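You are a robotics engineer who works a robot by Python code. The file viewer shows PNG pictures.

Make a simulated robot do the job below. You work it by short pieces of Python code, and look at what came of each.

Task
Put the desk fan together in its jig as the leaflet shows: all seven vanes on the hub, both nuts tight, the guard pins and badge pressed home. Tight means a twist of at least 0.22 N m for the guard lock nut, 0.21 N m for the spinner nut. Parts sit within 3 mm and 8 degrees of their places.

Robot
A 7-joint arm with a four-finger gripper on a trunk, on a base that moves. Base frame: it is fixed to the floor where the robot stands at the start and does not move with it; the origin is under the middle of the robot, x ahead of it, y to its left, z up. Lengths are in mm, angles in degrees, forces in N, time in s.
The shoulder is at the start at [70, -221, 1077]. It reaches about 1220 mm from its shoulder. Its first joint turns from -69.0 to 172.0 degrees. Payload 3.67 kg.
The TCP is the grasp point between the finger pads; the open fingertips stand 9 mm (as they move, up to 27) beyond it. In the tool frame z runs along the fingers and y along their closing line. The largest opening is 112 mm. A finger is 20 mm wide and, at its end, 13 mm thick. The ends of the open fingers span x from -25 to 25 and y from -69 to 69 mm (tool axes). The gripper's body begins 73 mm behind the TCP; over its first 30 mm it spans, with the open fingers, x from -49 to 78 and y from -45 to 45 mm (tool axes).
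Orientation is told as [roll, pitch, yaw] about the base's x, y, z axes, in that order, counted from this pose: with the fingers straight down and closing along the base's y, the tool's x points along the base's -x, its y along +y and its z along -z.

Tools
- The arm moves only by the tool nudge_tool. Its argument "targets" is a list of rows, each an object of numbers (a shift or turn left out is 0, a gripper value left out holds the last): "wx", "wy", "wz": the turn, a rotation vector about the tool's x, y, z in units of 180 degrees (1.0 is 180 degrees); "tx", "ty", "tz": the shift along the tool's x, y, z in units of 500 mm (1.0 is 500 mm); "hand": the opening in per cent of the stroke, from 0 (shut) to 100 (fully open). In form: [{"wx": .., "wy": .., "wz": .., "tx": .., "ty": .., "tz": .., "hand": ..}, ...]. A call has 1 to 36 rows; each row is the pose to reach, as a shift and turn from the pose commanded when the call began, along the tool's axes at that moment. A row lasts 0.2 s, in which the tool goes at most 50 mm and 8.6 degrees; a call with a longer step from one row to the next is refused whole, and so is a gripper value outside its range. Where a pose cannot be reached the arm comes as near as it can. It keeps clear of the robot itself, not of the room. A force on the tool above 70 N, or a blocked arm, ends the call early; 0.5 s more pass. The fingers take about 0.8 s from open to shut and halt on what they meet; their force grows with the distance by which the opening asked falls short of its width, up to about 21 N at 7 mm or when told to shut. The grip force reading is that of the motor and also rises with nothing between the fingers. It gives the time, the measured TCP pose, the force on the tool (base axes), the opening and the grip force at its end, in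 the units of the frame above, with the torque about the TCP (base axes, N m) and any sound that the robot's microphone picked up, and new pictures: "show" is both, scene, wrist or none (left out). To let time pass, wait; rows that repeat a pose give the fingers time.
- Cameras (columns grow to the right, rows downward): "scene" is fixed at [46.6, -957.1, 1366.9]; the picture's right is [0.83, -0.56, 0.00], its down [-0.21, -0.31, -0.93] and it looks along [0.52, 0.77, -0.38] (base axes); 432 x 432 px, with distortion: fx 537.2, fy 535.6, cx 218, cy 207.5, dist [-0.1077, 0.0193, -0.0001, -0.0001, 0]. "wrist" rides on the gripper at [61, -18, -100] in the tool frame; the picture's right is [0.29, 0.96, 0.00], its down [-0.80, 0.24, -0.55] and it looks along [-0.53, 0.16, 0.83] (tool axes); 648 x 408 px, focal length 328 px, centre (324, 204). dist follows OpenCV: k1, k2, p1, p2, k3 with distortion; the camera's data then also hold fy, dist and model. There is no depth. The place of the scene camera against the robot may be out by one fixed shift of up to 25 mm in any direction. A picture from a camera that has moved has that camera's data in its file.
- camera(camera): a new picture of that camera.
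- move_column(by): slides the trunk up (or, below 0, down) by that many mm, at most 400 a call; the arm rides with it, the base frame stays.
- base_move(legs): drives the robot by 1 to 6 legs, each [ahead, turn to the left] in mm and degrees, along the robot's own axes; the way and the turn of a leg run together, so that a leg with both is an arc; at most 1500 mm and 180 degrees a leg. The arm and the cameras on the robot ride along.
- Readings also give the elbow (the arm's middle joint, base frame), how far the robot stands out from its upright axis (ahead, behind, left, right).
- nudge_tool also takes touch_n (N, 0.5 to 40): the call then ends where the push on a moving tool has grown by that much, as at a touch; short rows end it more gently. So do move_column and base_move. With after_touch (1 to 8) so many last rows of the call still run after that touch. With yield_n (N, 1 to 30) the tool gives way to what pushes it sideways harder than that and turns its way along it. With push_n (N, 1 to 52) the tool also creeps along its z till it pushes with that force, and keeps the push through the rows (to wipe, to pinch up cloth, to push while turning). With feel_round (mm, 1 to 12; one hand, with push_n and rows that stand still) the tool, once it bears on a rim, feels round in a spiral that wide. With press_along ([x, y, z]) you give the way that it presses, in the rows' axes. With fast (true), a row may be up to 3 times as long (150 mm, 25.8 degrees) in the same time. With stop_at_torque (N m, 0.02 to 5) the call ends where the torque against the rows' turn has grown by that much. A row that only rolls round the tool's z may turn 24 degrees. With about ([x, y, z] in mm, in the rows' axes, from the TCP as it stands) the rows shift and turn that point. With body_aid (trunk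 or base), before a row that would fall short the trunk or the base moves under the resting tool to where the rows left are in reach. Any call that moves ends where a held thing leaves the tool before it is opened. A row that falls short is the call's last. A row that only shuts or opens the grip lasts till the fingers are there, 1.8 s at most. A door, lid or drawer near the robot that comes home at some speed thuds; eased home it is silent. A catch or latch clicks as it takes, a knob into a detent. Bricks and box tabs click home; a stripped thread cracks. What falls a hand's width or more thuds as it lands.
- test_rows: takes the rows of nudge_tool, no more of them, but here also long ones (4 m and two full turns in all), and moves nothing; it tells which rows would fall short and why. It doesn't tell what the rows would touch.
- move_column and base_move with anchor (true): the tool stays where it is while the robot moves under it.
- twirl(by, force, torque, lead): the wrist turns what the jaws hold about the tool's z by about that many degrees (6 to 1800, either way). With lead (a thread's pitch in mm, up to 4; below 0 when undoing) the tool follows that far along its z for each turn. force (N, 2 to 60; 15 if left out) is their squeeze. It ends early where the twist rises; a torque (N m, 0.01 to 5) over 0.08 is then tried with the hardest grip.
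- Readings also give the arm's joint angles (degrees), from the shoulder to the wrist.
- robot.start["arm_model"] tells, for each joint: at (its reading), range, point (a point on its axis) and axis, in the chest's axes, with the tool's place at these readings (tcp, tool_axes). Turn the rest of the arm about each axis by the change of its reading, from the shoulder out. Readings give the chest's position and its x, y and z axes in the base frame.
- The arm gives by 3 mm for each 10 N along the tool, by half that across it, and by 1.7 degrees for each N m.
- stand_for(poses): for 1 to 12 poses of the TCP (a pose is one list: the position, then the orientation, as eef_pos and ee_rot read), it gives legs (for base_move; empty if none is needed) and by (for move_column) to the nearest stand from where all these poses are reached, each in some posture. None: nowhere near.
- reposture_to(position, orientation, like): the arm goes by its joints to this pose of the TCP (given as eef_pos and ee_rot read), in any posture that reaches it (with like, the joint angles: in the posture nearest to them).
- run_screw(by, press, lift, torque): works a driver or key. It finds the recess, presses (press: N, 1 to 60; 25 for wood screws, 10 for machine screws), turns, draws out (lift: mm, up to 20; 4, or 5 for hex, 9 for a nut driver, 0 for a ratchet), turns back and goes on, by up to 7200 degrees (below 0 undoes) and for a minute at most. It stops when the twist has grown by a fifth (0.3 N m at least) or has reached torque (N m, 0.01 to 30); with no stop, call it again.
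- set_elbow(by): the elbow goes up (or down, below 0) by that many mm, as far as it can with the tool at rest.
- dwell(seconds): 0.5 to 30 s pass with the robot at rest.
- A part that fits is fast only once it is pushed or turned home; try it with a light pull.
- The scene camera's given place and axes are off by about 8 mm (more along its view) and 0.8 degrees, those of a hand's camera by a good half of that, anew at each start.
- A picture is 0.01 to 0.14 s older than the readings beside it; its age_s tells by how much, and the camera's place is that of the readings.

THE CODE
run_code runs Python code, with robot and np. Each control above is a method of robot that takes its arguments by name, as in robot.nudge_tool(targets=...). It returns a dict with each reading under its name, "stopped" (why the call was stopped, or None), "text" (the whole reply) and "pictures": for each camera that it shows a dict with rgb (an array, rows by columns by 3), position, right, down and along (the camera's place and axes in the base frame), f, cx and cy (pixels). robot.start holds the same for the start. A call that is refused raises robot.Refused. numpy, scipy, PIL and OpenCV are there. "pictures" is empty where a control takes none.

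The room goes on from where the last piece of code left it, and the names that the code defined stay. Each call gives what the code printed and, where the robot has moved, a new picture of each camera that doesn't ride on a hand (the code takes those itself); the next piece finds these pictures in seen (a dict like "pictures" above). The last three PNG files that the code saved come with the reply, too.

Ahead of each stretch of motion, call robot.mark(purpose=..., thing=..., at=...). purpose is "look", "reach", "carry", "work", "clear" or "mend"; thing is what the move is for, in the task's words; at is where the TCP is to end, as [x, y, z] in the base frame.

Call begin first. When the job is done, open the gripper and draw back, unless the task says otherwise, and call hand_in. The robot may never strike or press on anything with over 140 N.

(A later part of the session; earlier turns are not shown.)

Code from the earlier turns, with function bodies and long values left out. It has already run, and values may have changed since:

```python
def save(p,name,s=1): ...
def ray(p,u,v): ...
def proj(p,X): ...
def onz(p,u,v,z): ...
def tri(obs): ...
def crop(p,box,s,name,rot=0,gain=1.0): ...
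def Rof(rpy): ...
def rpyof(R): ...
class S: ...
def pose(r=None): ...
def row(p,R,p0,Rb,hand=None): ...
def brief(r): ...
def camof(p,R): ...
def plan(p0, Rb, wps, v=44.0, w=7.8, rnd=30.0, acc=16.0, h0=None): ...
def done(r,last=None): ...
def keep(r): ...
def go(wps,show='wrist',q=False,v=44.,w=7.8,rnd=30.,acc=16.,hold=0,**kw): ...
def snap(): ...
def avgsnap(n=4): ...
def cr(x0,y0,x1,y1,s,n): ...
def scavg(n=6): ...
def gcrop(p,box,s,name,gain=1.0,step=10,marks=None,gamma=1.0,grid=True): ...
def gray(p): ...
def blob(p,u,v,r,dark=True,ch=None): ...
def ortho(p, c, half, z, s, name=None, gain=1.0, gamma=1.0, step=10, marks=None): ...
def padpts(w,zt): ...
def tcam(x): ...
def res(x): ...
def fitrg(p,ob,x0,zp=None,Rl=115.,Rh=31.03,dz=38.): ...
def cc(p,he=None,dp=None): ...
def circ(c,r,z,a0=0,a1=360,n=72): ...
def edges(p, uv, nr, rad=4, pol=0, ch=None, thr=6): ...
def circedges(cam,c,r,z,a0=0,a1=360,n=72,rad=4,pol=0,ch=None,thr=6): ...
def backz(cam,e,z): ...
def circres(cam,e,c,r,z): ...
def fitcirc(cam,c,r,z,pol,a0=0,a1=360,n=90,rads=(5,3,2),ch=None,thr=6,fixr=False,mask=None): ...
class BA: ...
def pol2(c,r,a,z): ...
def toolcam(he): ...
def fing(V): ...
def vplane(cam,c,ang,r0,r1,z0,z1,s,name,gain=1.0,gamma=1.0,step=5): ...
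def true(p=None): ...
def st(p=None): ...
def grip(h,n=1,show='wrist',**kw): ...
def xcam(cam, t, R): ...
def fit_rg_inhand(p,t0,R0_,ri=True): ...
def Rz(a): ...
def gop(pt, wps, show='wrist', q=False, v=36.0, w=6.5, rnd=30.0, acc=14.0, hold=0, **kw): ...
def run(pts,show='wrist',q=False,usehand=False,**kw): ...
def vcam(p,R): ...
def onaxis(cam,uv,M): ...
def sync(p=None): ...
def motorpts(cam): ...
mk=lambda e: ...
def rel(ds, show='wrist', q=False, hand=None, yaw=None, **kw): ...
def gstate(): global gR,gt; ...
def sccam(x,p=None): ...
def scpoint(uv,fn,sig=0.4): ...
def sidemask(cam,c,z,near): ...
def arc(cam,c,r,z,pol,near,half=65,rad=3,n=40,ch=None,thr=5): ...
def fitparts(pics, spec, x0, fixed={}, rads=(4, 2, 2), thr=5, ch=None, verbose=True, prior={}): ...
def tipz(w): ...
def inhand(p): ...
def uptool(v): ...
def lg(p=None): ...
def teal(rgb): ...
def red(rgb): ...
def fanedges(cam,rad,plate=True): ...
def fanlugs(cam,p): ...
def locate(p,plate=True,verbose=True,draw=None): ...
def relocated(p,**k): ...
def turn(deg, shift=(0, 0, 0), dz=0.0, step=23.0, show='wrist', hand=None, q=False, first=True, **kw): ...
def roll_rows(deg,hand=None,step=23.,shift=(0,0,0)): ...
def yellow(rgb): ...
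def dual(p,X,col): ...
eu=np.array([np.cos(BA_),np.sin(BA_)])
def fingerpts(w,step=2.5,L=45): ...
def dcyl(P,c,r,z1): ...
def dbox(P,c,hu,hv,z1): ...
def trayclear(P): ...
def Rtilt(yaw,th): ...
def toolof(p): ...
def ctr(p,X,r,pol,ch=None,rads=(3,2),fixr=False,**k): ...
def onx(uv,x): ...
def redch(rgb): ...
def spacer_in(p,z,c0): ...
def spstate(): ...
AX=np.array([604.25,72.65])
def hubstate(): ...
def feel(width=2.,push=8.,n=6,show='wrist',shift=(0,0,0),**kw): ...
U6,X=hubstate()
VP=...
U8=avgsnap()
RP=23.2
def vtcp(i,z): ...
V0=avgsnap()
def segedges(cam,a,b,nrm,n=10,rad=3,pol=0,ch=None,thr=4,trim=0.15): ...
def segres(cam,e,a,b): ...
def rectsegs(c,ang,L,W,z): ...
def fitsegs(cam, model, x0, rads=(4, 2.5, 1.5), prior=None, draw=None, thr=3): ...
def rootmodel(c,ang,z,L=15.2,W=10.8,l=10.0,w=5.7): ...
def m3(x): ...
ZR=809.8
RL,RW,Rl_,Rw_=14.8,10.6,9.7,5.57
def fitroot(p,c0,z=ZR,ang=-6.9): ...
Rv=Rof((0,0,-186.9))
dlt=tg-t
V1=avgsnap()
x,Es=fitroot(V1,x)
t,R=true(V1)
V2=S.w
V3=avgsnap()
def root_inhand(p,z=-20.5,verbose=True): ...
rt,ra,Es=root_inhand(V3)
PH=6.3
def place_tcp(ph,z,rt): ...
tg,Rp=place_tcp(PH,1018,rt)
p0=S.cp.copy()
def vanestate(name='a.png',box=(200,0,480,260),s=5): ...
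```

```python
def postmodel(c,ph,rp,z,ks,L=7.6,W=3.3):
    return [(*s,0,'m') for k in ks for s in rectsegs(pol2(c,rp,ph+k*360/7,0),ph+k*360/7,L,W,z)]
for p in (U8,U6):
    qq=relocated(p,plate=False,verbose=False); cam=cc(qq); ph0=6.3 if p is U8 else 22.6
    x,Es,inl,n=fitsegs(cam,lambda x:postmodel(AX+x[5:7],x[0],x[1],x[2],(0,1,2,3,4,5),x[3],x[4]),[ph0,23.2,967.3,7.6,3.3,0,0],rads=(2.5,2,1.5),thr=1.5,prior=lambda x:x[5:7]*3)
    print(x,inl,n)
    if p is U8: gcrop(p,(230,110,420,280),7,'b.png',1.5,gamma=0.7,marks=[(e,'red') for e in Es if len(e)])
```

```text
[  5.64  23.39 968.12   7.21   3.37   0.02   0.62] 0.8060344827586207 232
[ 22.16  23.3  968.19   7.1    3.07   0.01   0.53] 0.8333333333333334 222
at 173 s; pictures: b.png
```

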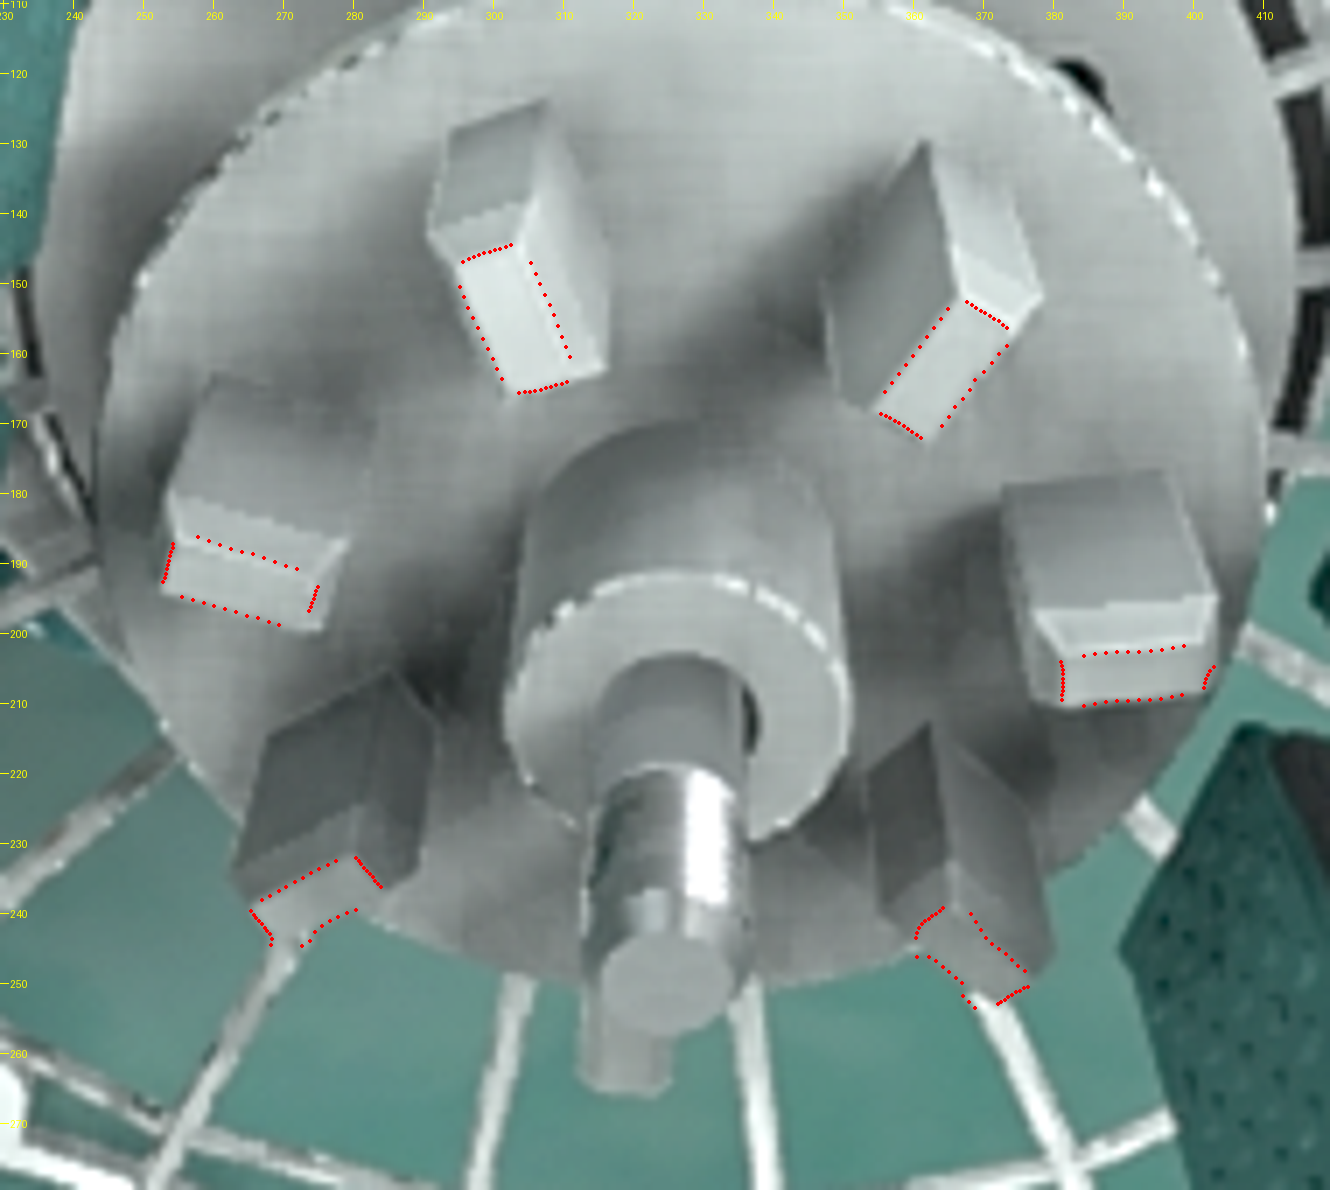

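```python
RP=23.35; PH=5.7; ZPT=967.7; HC=AX+[0,0.45]
def vanestate(name='a.png',box=(250,60,420,220),s=7,n=3):
    p=avgsnap(n); q=relocated(p,plate=False,verbose=False); t,R=q['T']
    rt,ra,_=root_inhand(p); X=t+R@rt; err=X[:2]-pol2(HC,RP,PH,0)[:2]
    print('tcp-axis',t[:2]-AX,'z',round(t[2],1),'root top',X,'err',err,'rpy',rpyof(R),'cmd-true',S.cp-t)
    cam=cc(q); mk_=[]
    for k in range(7):
        for a,b,n in rectsegs(pol2(HC,RP,PH+k*360/7,0),PH+k*360/7,7.2,3.2,ZPT): mk_.append(a)
    gcrop(p,box,s,name,1.3,gamma=0.8,marks=[(proj(cam,mk_),'red'),(proj(cam,circ(AX,3,987.8,n=12)),'yellow')]); return p,q,X,err
dx,dy=0.5,0.8
r=rel([(dx*.6,dy*.6,-2.5),(dx,dy,-5.5),(dx,dy,-8.5),(dx,dy,-10),(dx,dy,-10)])
V5,q,X,err=vanestate()
```

```text
t 173.9 pos [604.8, 71.8, 1008.1] rot [0.0, -0.1, -173.8] F [0.2, -0.3, 0.7] M [-0.01, 0.0, 0.0] w 10.7 gf 20.8 stop: None
   > joints allow a turn about the tool's z of: [130.0, -250.0]
   q [135.8, 15.8, 56.3, 110.8, 129.4, 63.1, 65.3] elbow [437.9, -334.4, 1429.8] chest z 1076.8
root in tool [23.27 -0.12 20.5 ] ang -0.02 inl 0.9 52
tcp-axis [-0.04 -0.71] z 1007.9 root top [627.3   74.55 987.37] err [-0.18 -0.87] rpy [   0.05   -0.09 -173.81] cmd-true [0.49 1.3  0.09]
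at 174 s; pictures: scene, a.png
```

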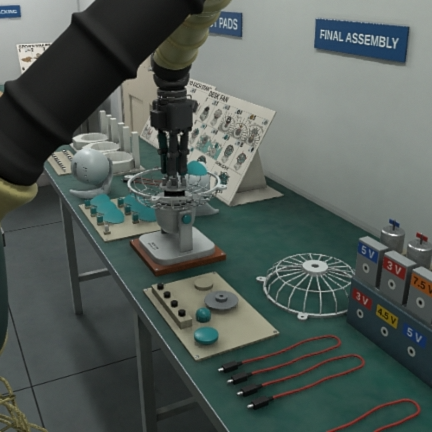

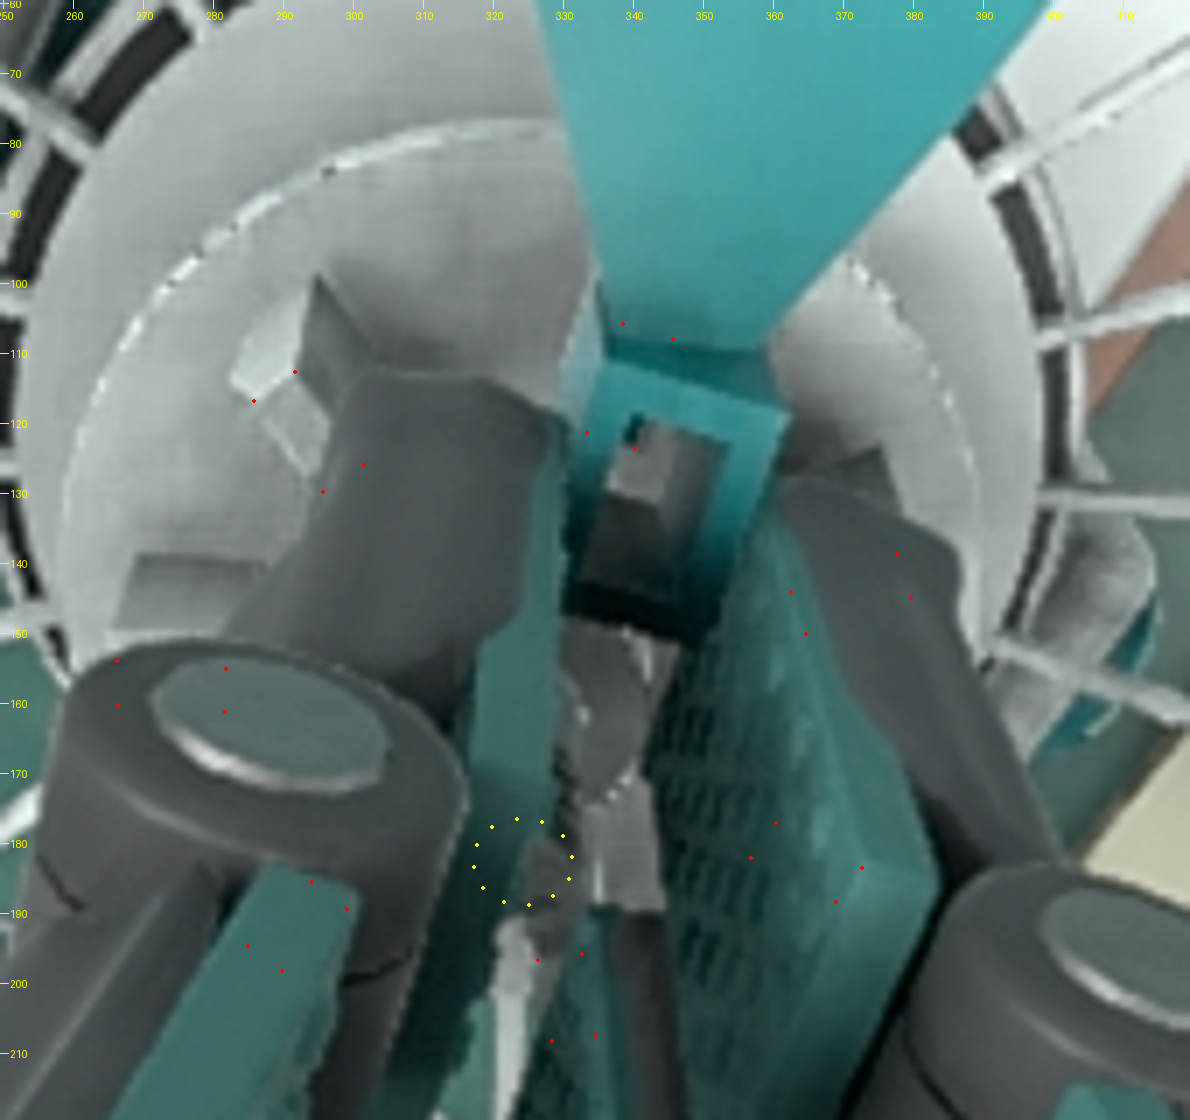

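```python
dx,dy=0.1,0.6
r=rel([(dx,dy,-1.2),(dx,dy,-2.8),(dx,dy,-4.5),(dx,dy,-6.5),(dx,dy,-8.5),(dx,dy,-10.5),(dx,dy,-12),(dx,dy,-12)],touch_n=5)
V6,q,X,err=vanestate()
```

```text
t 176.0 pos [604.6, 72.3, 996.1] rot [0.0, -0.1, -173.8] F [0.3, 0.7, 0.4] M [0.02, -0.01, 0.02] w 10.7 gf 20.4 stop: None
   > joints allow a turn about the tool's z of: [130.0, -250.0]
   q [135.1, 15.5, 55.8, 111.1, 128.7, 62.1, 65.7] elbow [445.2, -333.4, 1420.1] chest z 1076.8
root in tool [23.26 -0.08 20.5 ] ang 0.78 inl 0.96 50
tcp-axis [ 0.78 -0.46] z 996.6 root top [628.11  74.75 976.05] err [ 0.63 -0.67] rpy [   0.05   -0.11 -173.82] cmd-true [-0.23  1.65 -0.59]
at 176 s; pictures: scene, a.png
```

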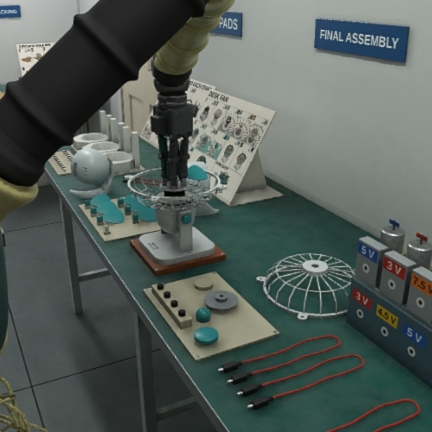

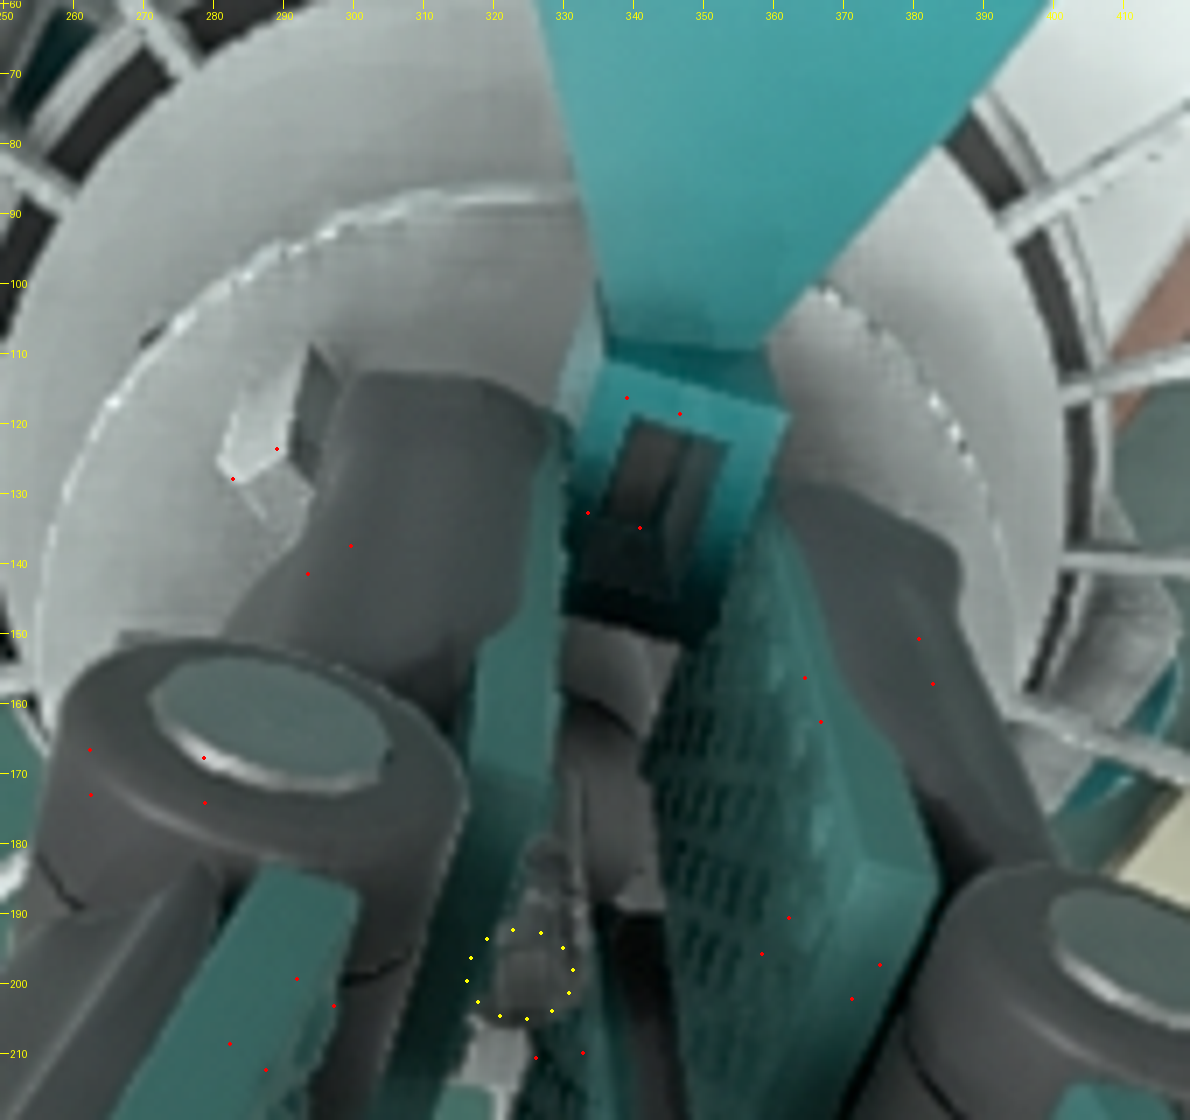

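```python
robot.mark(purpose='work',thing='hub',at=list(S.cp))
r=turn(-51.4,step=13,stop_at_torque=0.2,show='none')
robot.mark(purpose='clear',thing='vane',at=list(S.cp+[0,0,35]))
r=grip(19,2)
V7=avgsnap(); q=relocated(V7,plate=False); t,R=q['T']; print(t,rpyof(R))
cam=cc(q); mk_=[a for z in(968,976) for a,b,n in rectsegs(pol2(HC,RP,57.7,0),57.7,RL,RW,z)]
gcrop(V7,(250,60,420,220),7,'a.png',1.3,gamma=0.8,marks=[(proj(cam,mk_[:4]),'red'),(proj(cam,mk_[4:]),'yellow')])
```

```text
t 177.3 pos [606.1, 74.6, 997.5] rot [-0.2, -0.1, -122.4] F [0.2, 0.2, -0.1] M [-0.02, 0.05, -0.02] w 10.7 gf 20.6 stop: None
   > joints allow a turn about the tool's z of: [180.0, -200.0]
   q [127.6, 19.5, 64.4, 110.9, 121.1, 69.4, 19.8] elbow [474.8, -367.0, 1371.6] chest z 1076.8
t 178.1 pos [606.0, 74.5, 997.1] rot [-0.2, -0.1, -122.5] F [1.1, -0.1, -0.1] M [0.01, -0.04, -0.01] w 20.5 gf 0.0 stop: None
   > mean force: [-0.25, 0.05, -0.16]
   > joints allow a turn about the tool's z of: [180.0, -200.0]
   q [127.6, 19.5, 64.4, 110.9, 121.2, 69.4, 19.9] elbow [474.8, -367.0, 1371.6] chest z 1076.8
locate [-0.48 -1.02 -0.43  0.01  0.05  0.03] inl 181 185 lugs [(2, np.float64(2.7))] [ 0.03 -0.08]
[605.24  73.46 996.23] [  -0.25   -0.11 -122.51]
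at 178 s; pictures: scene, a.png
```

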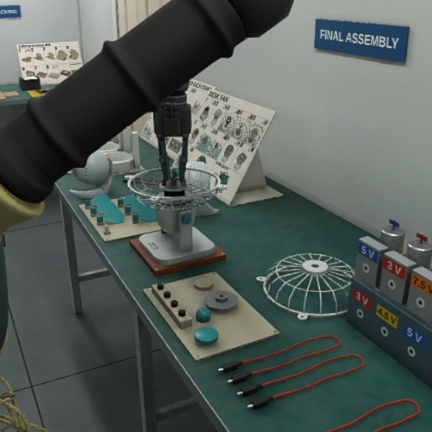

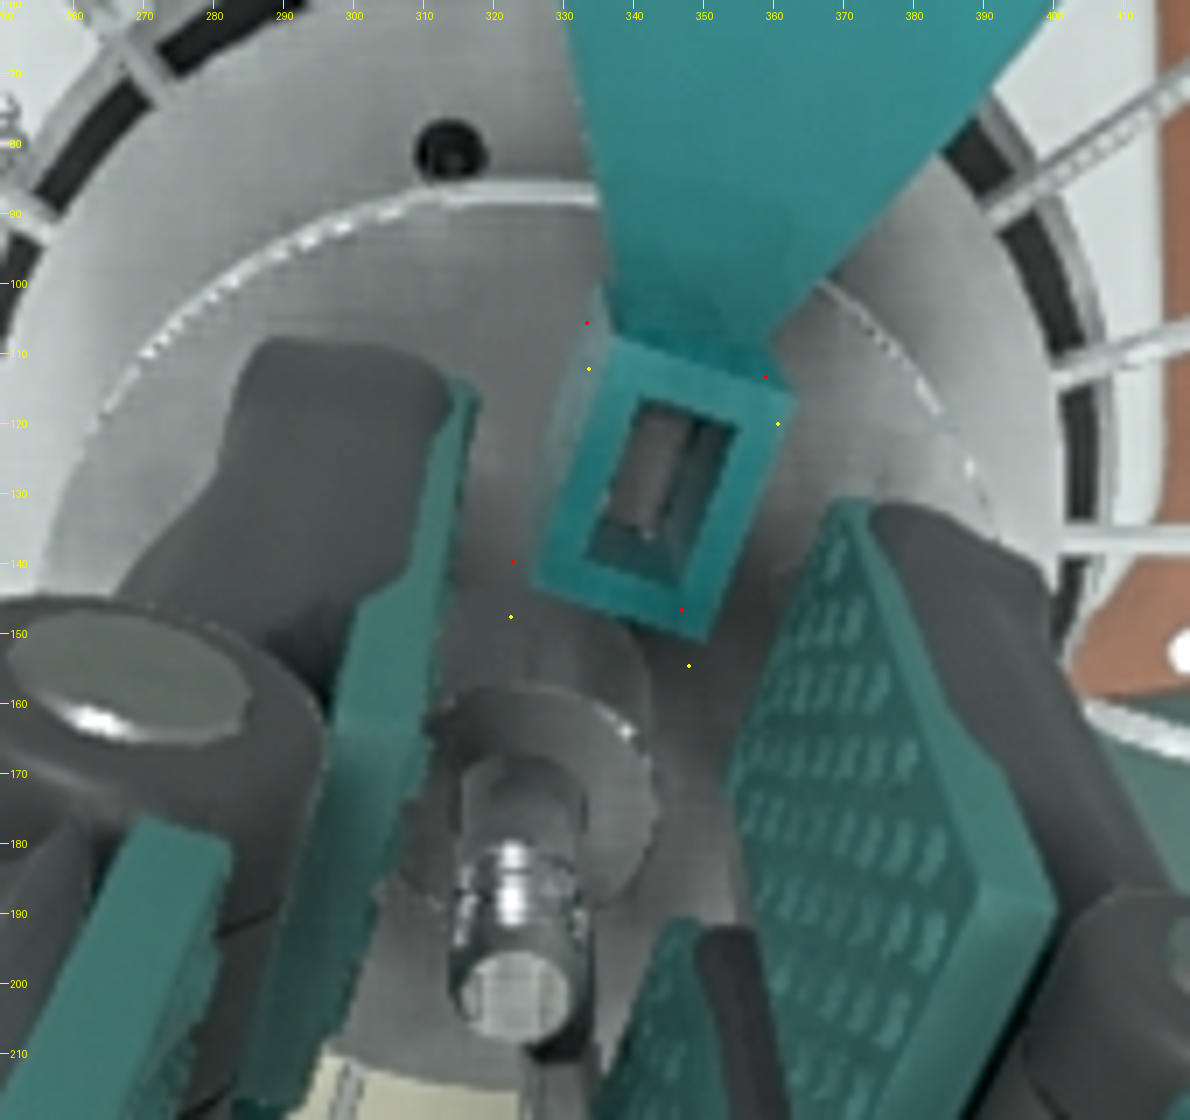

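```python
robot.mark(purpose='work',thing='vane',at=[*AX,994.5])
c_=-0.7*(t[:2]-AX)
r=rel([(c_[0],c_[1],5),(c_[0],c_[1],9.5),(c_[0],c_[1],9.5),(c_[0],c_[1],9.5)],hand=[19,17,8,4.5],show='none')
r=rel([(0,0,-3),(0,0,-6),(0,0,-8.5),(0,0,-10.5),(0,0,-12),(0,0,-13.5),(0,0,-15)],touch_n=7)
V8=avgsnap(); q=relocated(V8,plate=False); t,R=q['T']; print(t,rpyof(R))
cam=cc(q); mk_=[a for z in(968,976) for a,b,n in rectsegs(pol2(HC,RP,57.7,0),57.7,RL,RW,z)]
gcrop(V8,(250,60,420,220),7,'a.png',1.3,gamma=0.8,marks=[(proj(cam,mk_[:4]),'red')])
```

```text
t 180.1 pos [602.5, 74.7, 1005.6] rot [-0.3, -0.1, -122.5] F [-0.2, 0.1, -0.1] M [0.01, 0.0, 0.02] w 4.1 gf 0.0 stop: None
   > mean force: [0.03, 0.05, 0.06]
   > joints allow a turn about the tool's z of: [180.0, -200.0]
   q [128.0, 19.7, 64.9, 110.8, 121.8, 69.9, 19.7] elbow [472.5, -365.4, 1373.3] chest z 1076.8
t 182.2 pos [604.8, 72.4, 995.9] rot [-0.3, -0.1, -122.5] F [0.8, 0.2, 1.2] M [0.0, 0.0, 0.01] w 4.0 gf 0.0 stop: stopped in row 7: the force on the tool changed by as much as was asked; the commanded pose now lies on the row's line, as far along as the tool got
   > joints allow a turn about the tool's z of: [180.0, -200.0]
   > stopped in row 7: the force on the tool changed by as much as was asked; the commanded pose now lies on the row's line, as far along as the tool got
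   q [127.5, 19.7, 64.4, 111.1, 121.1, 69.3, 19.9] elbow [478.7, -364.2, 1369.1] chest z 1075.7
locate [ 0.08  0.27 -0.27  0.04  0.04  0.01] inl 179 183 lugs [(2, np.float64(2.7))] [-0.01 -0.08]
[604.78  72.53 995.57] [  -0.27   -0.05 -122.5 ]
at 182 s; pictures: scene, a.png
```

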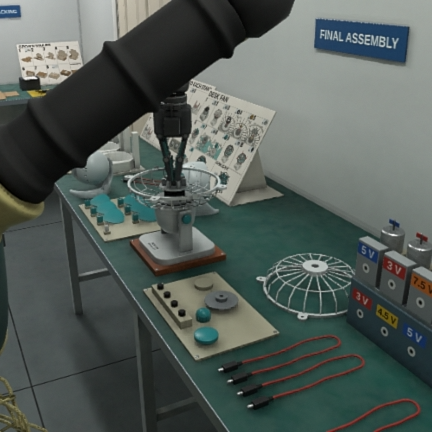

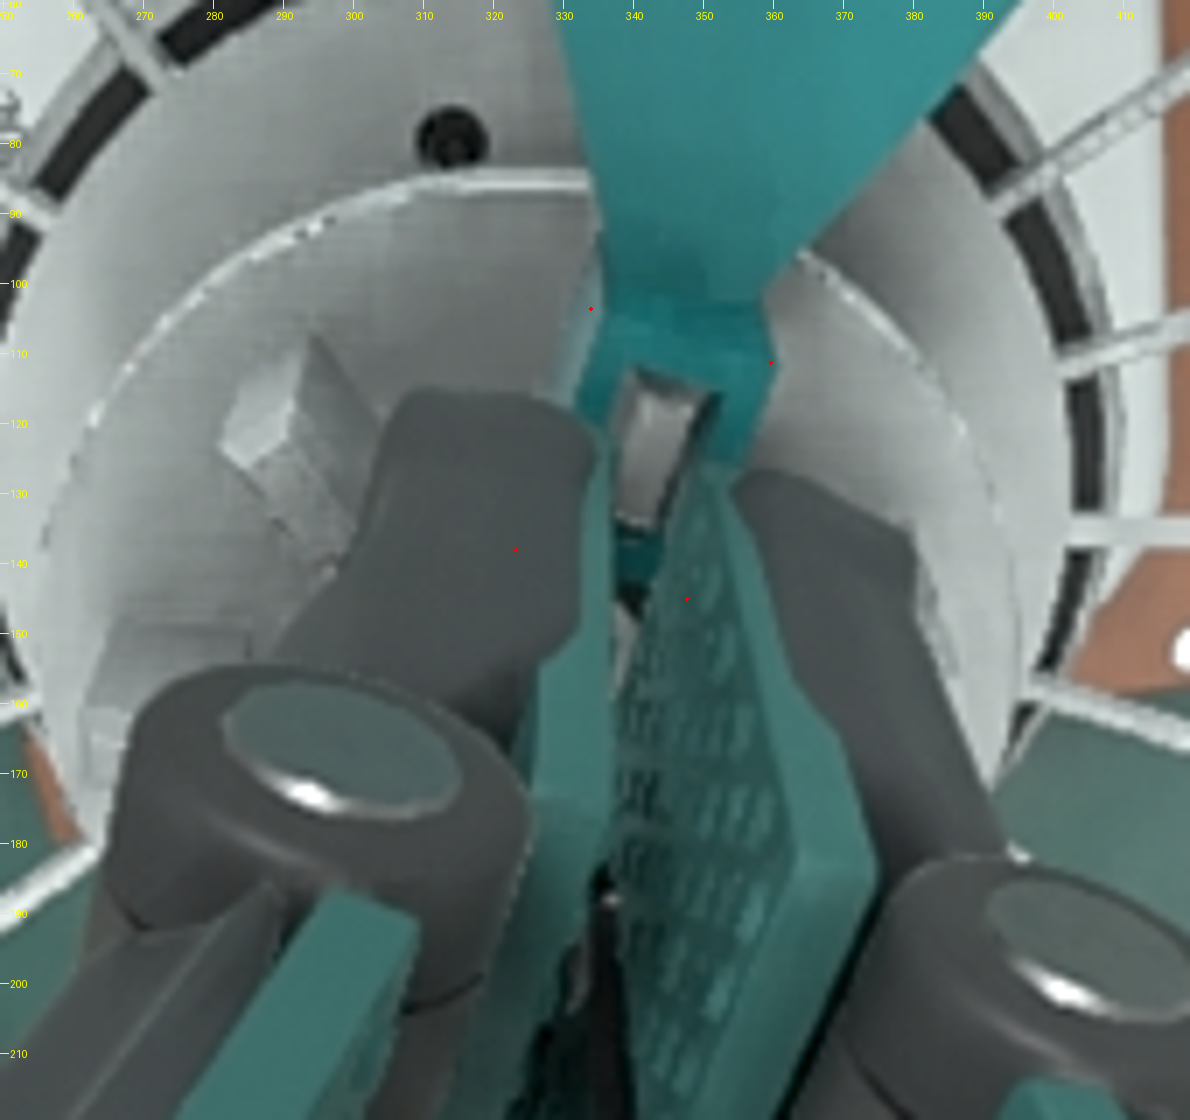

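```python
def hubphase(q,ph0,z=968.3):
    cam=cc(q)
    def m(x):
        c=pol2(HC,RP+x[1],x[0],0); hole=[(*s,0,'t') for s in rectsegs(c,x[0],Rl_,Rw_,z)]; out=[(*s,0,'t') for s in rectsegs(c,x[0],RL,RW,z)]
        a,b,n,_,_=out[3]; a2,b2,n2,_,_=hole[1]; a3,b3,n3,_,_=hole[3]
        return [hole[0],(a2,a2+(b2-a2)*.5,n2,0,'t'),(a3+(b3-a3)*.5,b3,n3,0,'t'),(a+(b-a)*.55,b,n,0,'t')]
    x,Es,inl,n=fitsegs(cam,m,[ph0,0],rads=(4,2.5,1.5)); print('seated root: phase',round(x[0],2),'dr',round(x[1],2),'inl',round(inl,2),n); return x[0],Es
ph,Es=hubphase(q,57.7); PH=ph-360/7; print(PH)
VP[:,:2]+=np.array([0.3,-1.0]); VP[1,:2]+=0; 
def fetch(i):
    global rt
    robot.mark(purpose='reach',thing='vane',at=list(vtcp(i,830.3)))
    S.cp=true()[0]*0.7+S.cp*0.3; p0=S.cp.copy(); h=vtcp(i,850)
    mid=np.array([h[0]+0.25*(p0[0]-h[0]),max(h[1]-0.35*(h[1]-p0[1]),215),1025])
    r=go([(p0+[0,0,42],S.cR,12),(mid,Rof((0,0,-172)),20),(h+[0,0,75],Rv,20),(h,Rv,20)],rnd=24,w=8.3,acc=14,hold=1)
    assert r['stopped'] is None
    p=avgsnap(3); x,Es=fitroot(p,VP[i]); t,R=true(p)
    assert np.linalg.norm(x[:2]-VP[i][:2])<4
    tg=np.array([*(x[:2]-RP*eu),ZR-6+26.5]); S.cp=0.7*t+0.3*S.cp
    r=go([(tg+[0,0,9],Rv),(tg,Rv)],v=9,acc=5,rnd=5,hold=1)
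    p=avgsnap(3); x,Es=fitroot(p,x); t,R=true(p); v=R.T@(np.array([*x[:2],ZR])-t); print('root in tool',v)
    gcrop(p,(270,50,430,220),5,'b.png',1.3,marks=[(e,'red') for e in Es if len(e)])
    assert abs(v[1])<3 and abs(v[0]-RP)<2.5 and abs(v[2]-20.5)<2.5
    d=R@np.array([0.5*(v[0]-RP),0.7*v[1],0]); d[2]=0
    r=rel([d]*4,hand=[12,6,0,0],show='none'); assert 9<r['gripper_width']<12
    S.vz=v[2]
    robot.mark(purpose='carry',thing='vane',at=[*AX,996])
    r=rel([(0,0,3),(0,0,8),(0,0,15),(0,0,24)],touch_n=15); assert r['stopped'] is None
    p=avgsnap(3); rt,ra,Es=root_inhand(p,z=-S.vz)
    gcrop(p,(270,50,430,220),5,'a.png',1.3,marks=[(e,'red') for e in Es if len(e)])
fetch(1)
```

```text
seated root: phase 56.88 dr 0.29 inl 0.98 40
5.450864598900679
t 185.5 pos [482.4, 318.0, 850.7] rot [0.1, 0.3, 173.4] F [0.1, -0.5, 0.4] M [-0.01, -0.02, 0.03] w 22.1 gf 0.1 stop: None
   > joints allow a turn about the tool's z of: [20.0, -280.0]
   q [128.4, -14.7, 59.5, 103.2, 127.5, 49.0, 99.4] elbow [469.3, -59.2, 1370.5] chest z 1075.5
root [508.43 314.95  -6.59] inl 0.99 76
t 186.7 pos [487.5, 318.2, 828.5] rot [0.2, 0.3, 173.4] F [-0.5, -0.1, 0.2] M [-0.02, 0.03, 0.01] w 22.1 gf 0.1 stop: None
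   > joints allow a turn about the tool's z of: [20.0, -280.0]
   q [127.0, -15.7, 58.0, 102.7, 126.5, 47.7, 99.7] elbow [474.6, -51.7, 1358.6] chest z 1075.5
root [509.89 314.61  -6.47] inl 0.97 77
root in tool [22.68  0.91 18.58]
t 187.9 pos [487.3, 317.7, 828.2] rot [0.2, 0.3, 173.4] F [-0.6, -0.9, 0.4] M [0.0, 0.0, -0.05] w 10.3 gf 20.9 stop: None
   > mean force: [-0.78, -0.01, 0.43]
   > joints allow a turn about the tool's z of: [20.0, -280.0]
   q [127.1, -15.7, 58.0, 102.8, 126.4, 47.6, 99.7] elbow [474.6, -51.7, 1358.6] chest z 1075.5
t 189.3 pos [487.3, 316.4, 853.6] rot [0.2, 0.3, 173.5] F [-0.4, 0.1, -1.4] M [0.01, 0.01, -0.01] w 10.3 gf 20.1 stop: None
   > joints allow a turn about the tool's z of: [30.0, -280.0]
   q [128.3, -14.2, 59.6, 103.1, 127.4, 49.6, 99.1] elbow [471.7, -61.3, 1370.4] chest z 1075.5
root in tool [22.85 -0.13 18.58] ang 0.52 inl 0.82 51
at 189 s; pictures: scene, b.png, a.png
```

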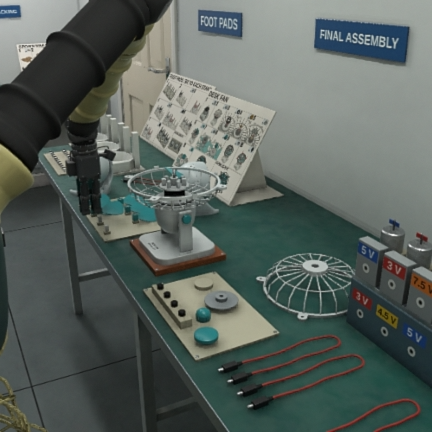

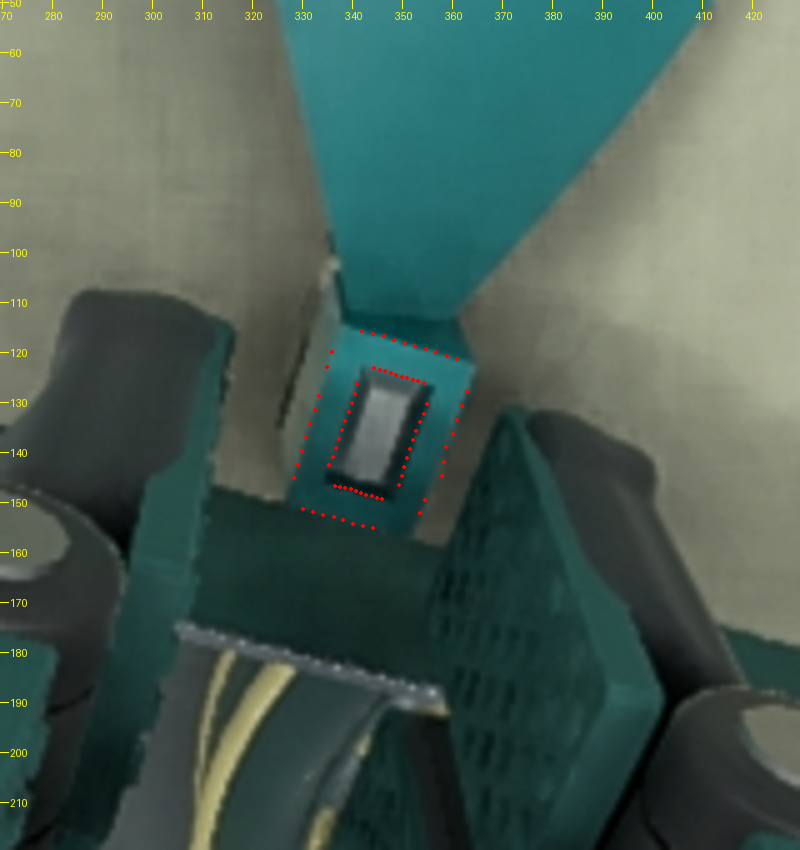

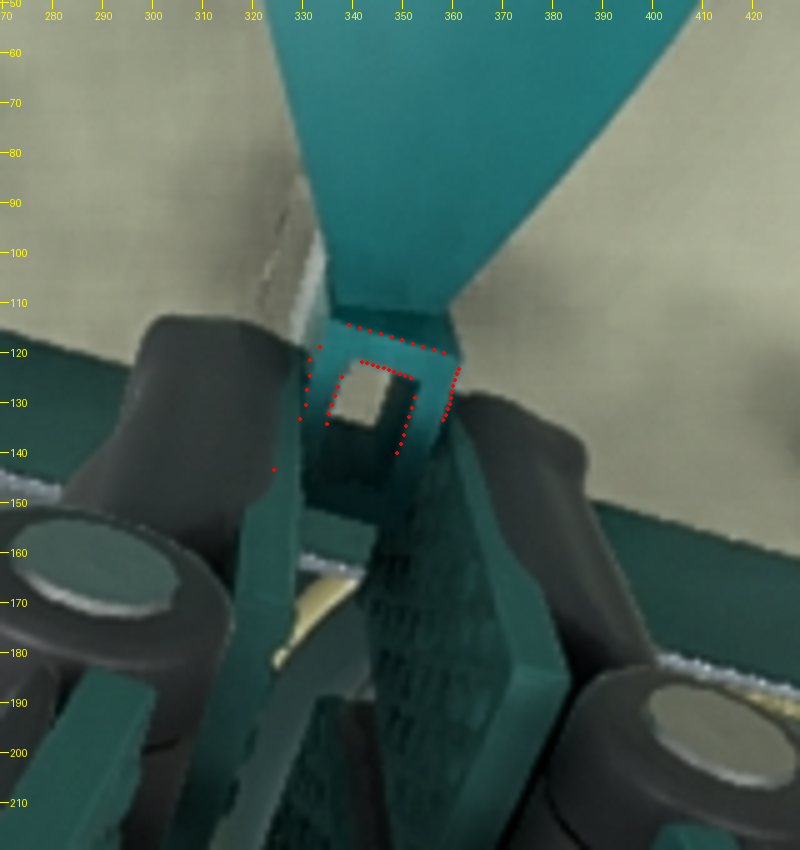

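```python
def vanestate(name='a.png',box=(250,60,420,220),s=5,n=3):
    p=avgsnap(n); q=relocated(p,plate=False,verbose=False); t,R=q['T']
    rt,ra,_=root_inhand(p,z=-S.vz); X=t+R@rt; err=X[:2]-pol2(HC,RP,PH,0)[:2]
    print('   tcp-axis',t[:2]-AX,'z',round(t[2],1),'root top',X,'ERR',err,'cmd-true',S.cp-t)
    cam=cc(q); mk_=[]
    for k in range(7):
        for a,b,n in rectsegs(pol2(HC,RP,PH+k*360/7,0),PH+k*360/7,7.2,3.2,ZPT): mk_.append(a)
    gcrop(p,box,s,name,1.3,gamma=0.8,marks=[(proj(cam,mk_),'red'),(proj(cam,circ(AX,3,987.8,n=12)),'yellow')]); return p,q,X,err
def place_tcp(ph,z,rt):
    R=Rof((0,0,ph-180)); return np.array([*(pol2(HC,RP,ph,0)-R@rt)[:2],z]),R
def bring():
    S.cp=0.6*true()[0]+0.4*S.cp
    tg,Rp=place_tcp(PH,1019,rt); p0=S.cp.copy()
    top=np.array([p0[0]+0.1*(tg[0]-p0[0]),max(p0[1]-0.45*(p0[1]-255),min(p0[1],255)),1012])
    r=go([(p0+[0,0,40],Rv),(top,Rv),((0.5*(top[0]+tg[0]),175,1043),Rof((0,0,-180))),(tg+[0,0,20],Rp),(tg,Rp)],rnd=24,acc=12,hold=2,show='none')
    assert r['stopped'] is None
    p,q,X,err=vanestate('b.png'); assert np.linalg.norm(err)<4.5
    dx,dy=-0.55*err; dz=(ZPT+3+17)-X[2]
    r=rel([(dx*.6,dy*.6,dz*.25),(dx,dy,dz*.55),(dx,dy,dz*.85),(dx,dy,dz),(dx,dy,dz)],show='none')
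    return vanestate('a.png')
p,q,X,err=bring()
```

```text
t 192.4 pos [603.8, 75.1, 1017.0] rot [0.1, 0.3, -174.3] F [-0.7, -0.1, 0.1] M [0.01, -0.01, -0.01] w 10.3 gf 20.3 stop: None
   > mean force: [0.35, -0.05, -0.41]
   > joints allow a turn about the tool's z of: [130.0, -250.0]
   q [132.3, 18.0, 61.1, 110.5, 125.4, 67.1, 69.0] elbow [456.2, -352.5, 1408.5] chest z 1076.6
root in tool [22.85 -0.2  18.58] ang -0.77 inl 0.92 53
   tcp-axis [0.26 2.02] z 1016.3 root top [627.33  77.12 997.82] ERR [-0.17  1.8 ] cmd-true [ 0.25 -1.65  2.73]
t 193.5 pos [606.2, 74.8, 1007.6] rot [0.1, 0.3, -174.3] F [0.4, 0.5, 0.7] M [-0.03, 0.01, 0.01] w 10.3 gf 19.6 stop: None
   > joints allow a turn about the tool's z of: [130.0, -250.0]
   q [131.9, 17.9, 60.6, 110.8, 124.8, 66.3, 69.2] elbow [457.2, -350.4, 1401.9] chest z 1076.6
root in tool [22.84 -0.14 18.58] ang -0.3 inl 0.9 51
   tcp-axis [1.32 1.22] z 1006.5 root top [628.4   76.27 988.07] ERR [0.9  0.96] cmd-true [-0.72 -1.84  2.38]
at 194 s; pictures: scene, b.png, a.png
```

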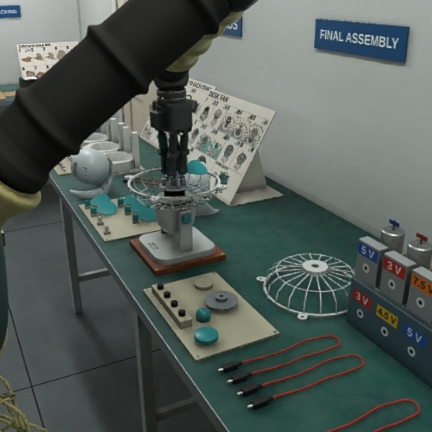

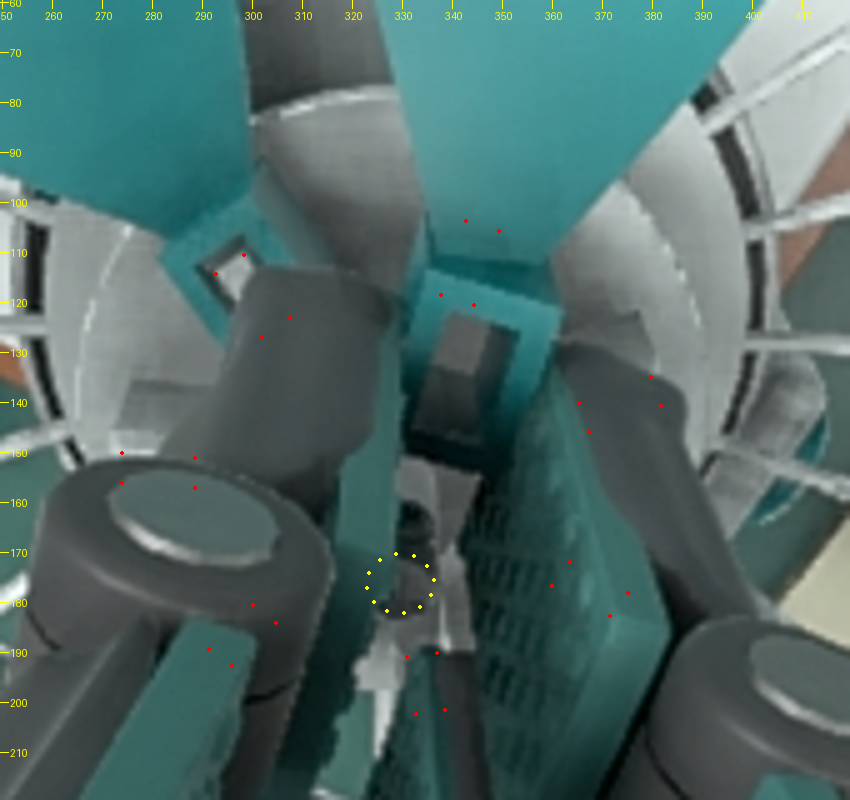

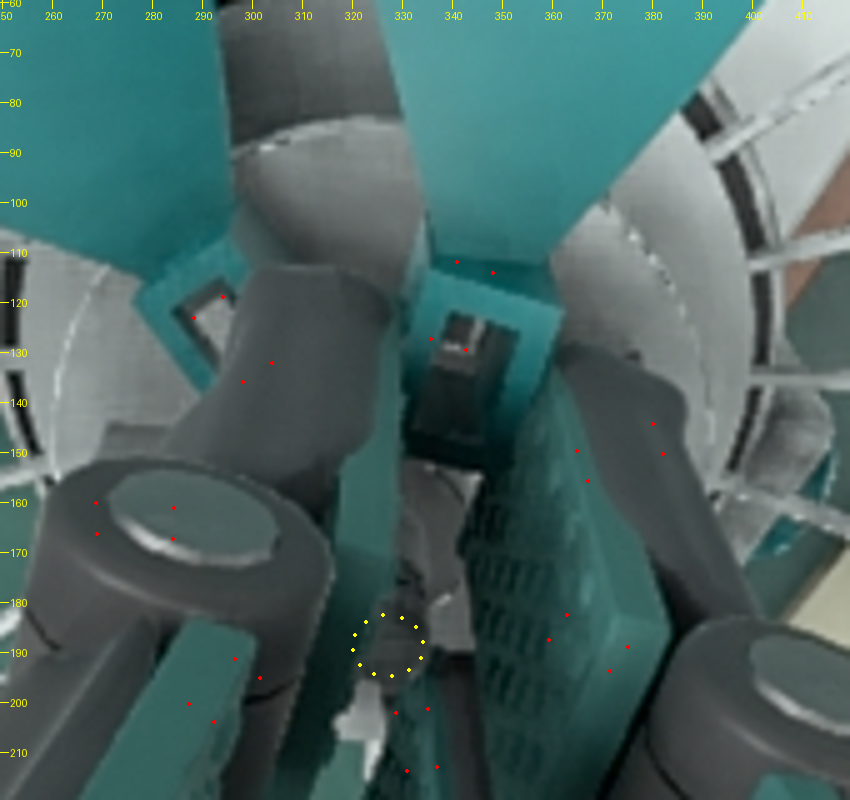

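```python
def insert(q,err,gain=0.7):
    dx,dy=-gain*err; D=996.3-q['T'][0][2]
    zs=[-1.0,-2.4,-4,-6,-8]; zs=[z for z in zs if z>D+0.8]+[D,D]
    r=rel([(dx,dy,z) for z in zs],touch_n=5,show='none')
    p,q,X,err=vanestate('b.png')
    return r,q,err
def seat(q,index=True):
    global PH
    t=q['T'][0]; ph=PH
    if index:
        robot.mark(purpose='work',thing='hub',at=list(S.cp))
        a=(6.3+360/7)-(rpyof(q['T'][1])[2]+180)
        r=turn(-a,step=13,stop_at_torque=0.25,show='none'); assert r['stopped'] is None; ph=6.3+360/7
    robot.mark(purpose='work',thing='vane',at=[*AX,995.5])
    r=grip(17,1,show='none')
    q=relocated(avgsnap(2),plate=False,verbose=False); t=q['T'][0]
    c_=-0.5*(t[:2]-AX); up=(996.3-S.vz+1.5+27.2)-t[2]
    r=rel([(c_[0],c_[1],up*.55),(c_[0],c_[1],up),(c_[0],c_[1],up),(c_[0],c_[1],up)],hand=[17,16,8,4.5],show='none')
    D=t[2]+up-995.6
    r=rel([(0,0,-z) for z in (3,6,D-2.5,D-.8,D+.8,D+2.3,D+3.8,D+5)],touch_n=7,show='none')
    p=avgsnap(3); q=relocated(p,plate=False,verbose=False); t,R=q['T']; print('   pressed to',t)
    ph,Es=hubphase(q,ph-0.5); PH=ph-360/7
    gcrop(p,(250,60,420,220),5,'a.png',1.3,gamma=0.8,marks=[(e,'red') for e in Es if len(e)])
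r,q,err=insert(q,err)
if q['T'][0][2]<998.5: seat(q)
```

```text
t 195.1 pos [603.7, 72.5, 997.2] rot [0.1, 0.3, -174.3] F [-0.4, 0.0, -1.1] M [0.02, 0.01, 0.03] w 10.3 gf 20.8 stop: None
   > joints allow a turn about the tool's z of: [130.0, -250.0]
   q [131.5, 17.8, 60.2, 111.3, 124.2, 65.5, 69.6] elbow [460.1, -351.0, 1401.4] chest z 1076.6
root in tool [22.81 -0.1  18.58] ang -0.0 inl 0.92 53
   tcp-axis [ 0.6  -0.31] z 997.5 root top [627.66  74.69 979.03] ERR [ 0.17 -0.63] cmd-true [-0.64 -0.99  1.21]
t 196.6 pos [603.9, 72.8, 996.7] rot [0.2, 0.1, -122.4] F [-0.3, 0.6, 0.6] M [0.02, -0.02, -0.02] w 10.3 gf 20.4 stop: None
   > joints allow a turn about the tool's z of: [180.0, -200.0]
   q [124.5, 21.0, 67.9, 111.2, 117.9, 72.2, 21.9] elbow [489.3, -375.8, 1351.0] chest z 1076.6
t 197.1 pos [605.6, 71.6, 997.3] rot [0.2, 0.2, -122.4] F [0.3, -0.9, 0.1] M [-0.02, 0.03, -0.02] w 18.9 gf 0.0 stop: None
   > mean force: [0.01, 0.17, 0.13]
   > joints allow a turn about the tool's z of: [180.0, -200.0]
   q [124.5, 21.0, 67.9, 111.2, 117.9, 72.2, 21.9] elbow [489.3, -375.8, 1351.0] chest z 1076.6
t 199.1 pos [603.4, 72.8, 1006.5] rot [0.1, 0.2, -122.4] F [0.0, 0.3, 0.0] M [0.02, 0.01, -0.01] w 5.4 gf 0.0 stop: None
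   > mean force: [-0.25, -0.14, -0.05]
   > joints allow a turn about the tool's z of: [180.0, -200.0]
   q [125.0, 21.0, 68.4, 111.0, 118.6, 72.8, 21.7] elbow [486.0, -374.8, 1352.4] chest z 1076.6
t 201.3 pos [604.7, 71.4, 995.7] rot [0.1, 0.2, -122.4] F [-1.0, -0.1, 1.9] M [0.02, 0.0, 0.07] w 4.6 gf 0.0 stop: stopped in row 8: the force on the tool changed by as much as was asked; the commanded pose now lies on the row's line, as far along as the tool got
   > joints allow a turn about the tool's z of: [180.0, -200.0]
   > stopped in row 8: the force on the tool changed by as much as was asked; the commanded pose now lies on the row's line, as far along as the tool got
   q [124.6, 21.1, 67.8, 111.5, 117.9, 72.0, 22.0] elbow [486.2, -375.3, 1349.5] chest z 1076.5
   pressed to [603.94  71.36 995.66]
seated root: phase 55.98 dr 0.03 inl 1.0 40
at 201 s; pictures: scene, b.png, a.png
```

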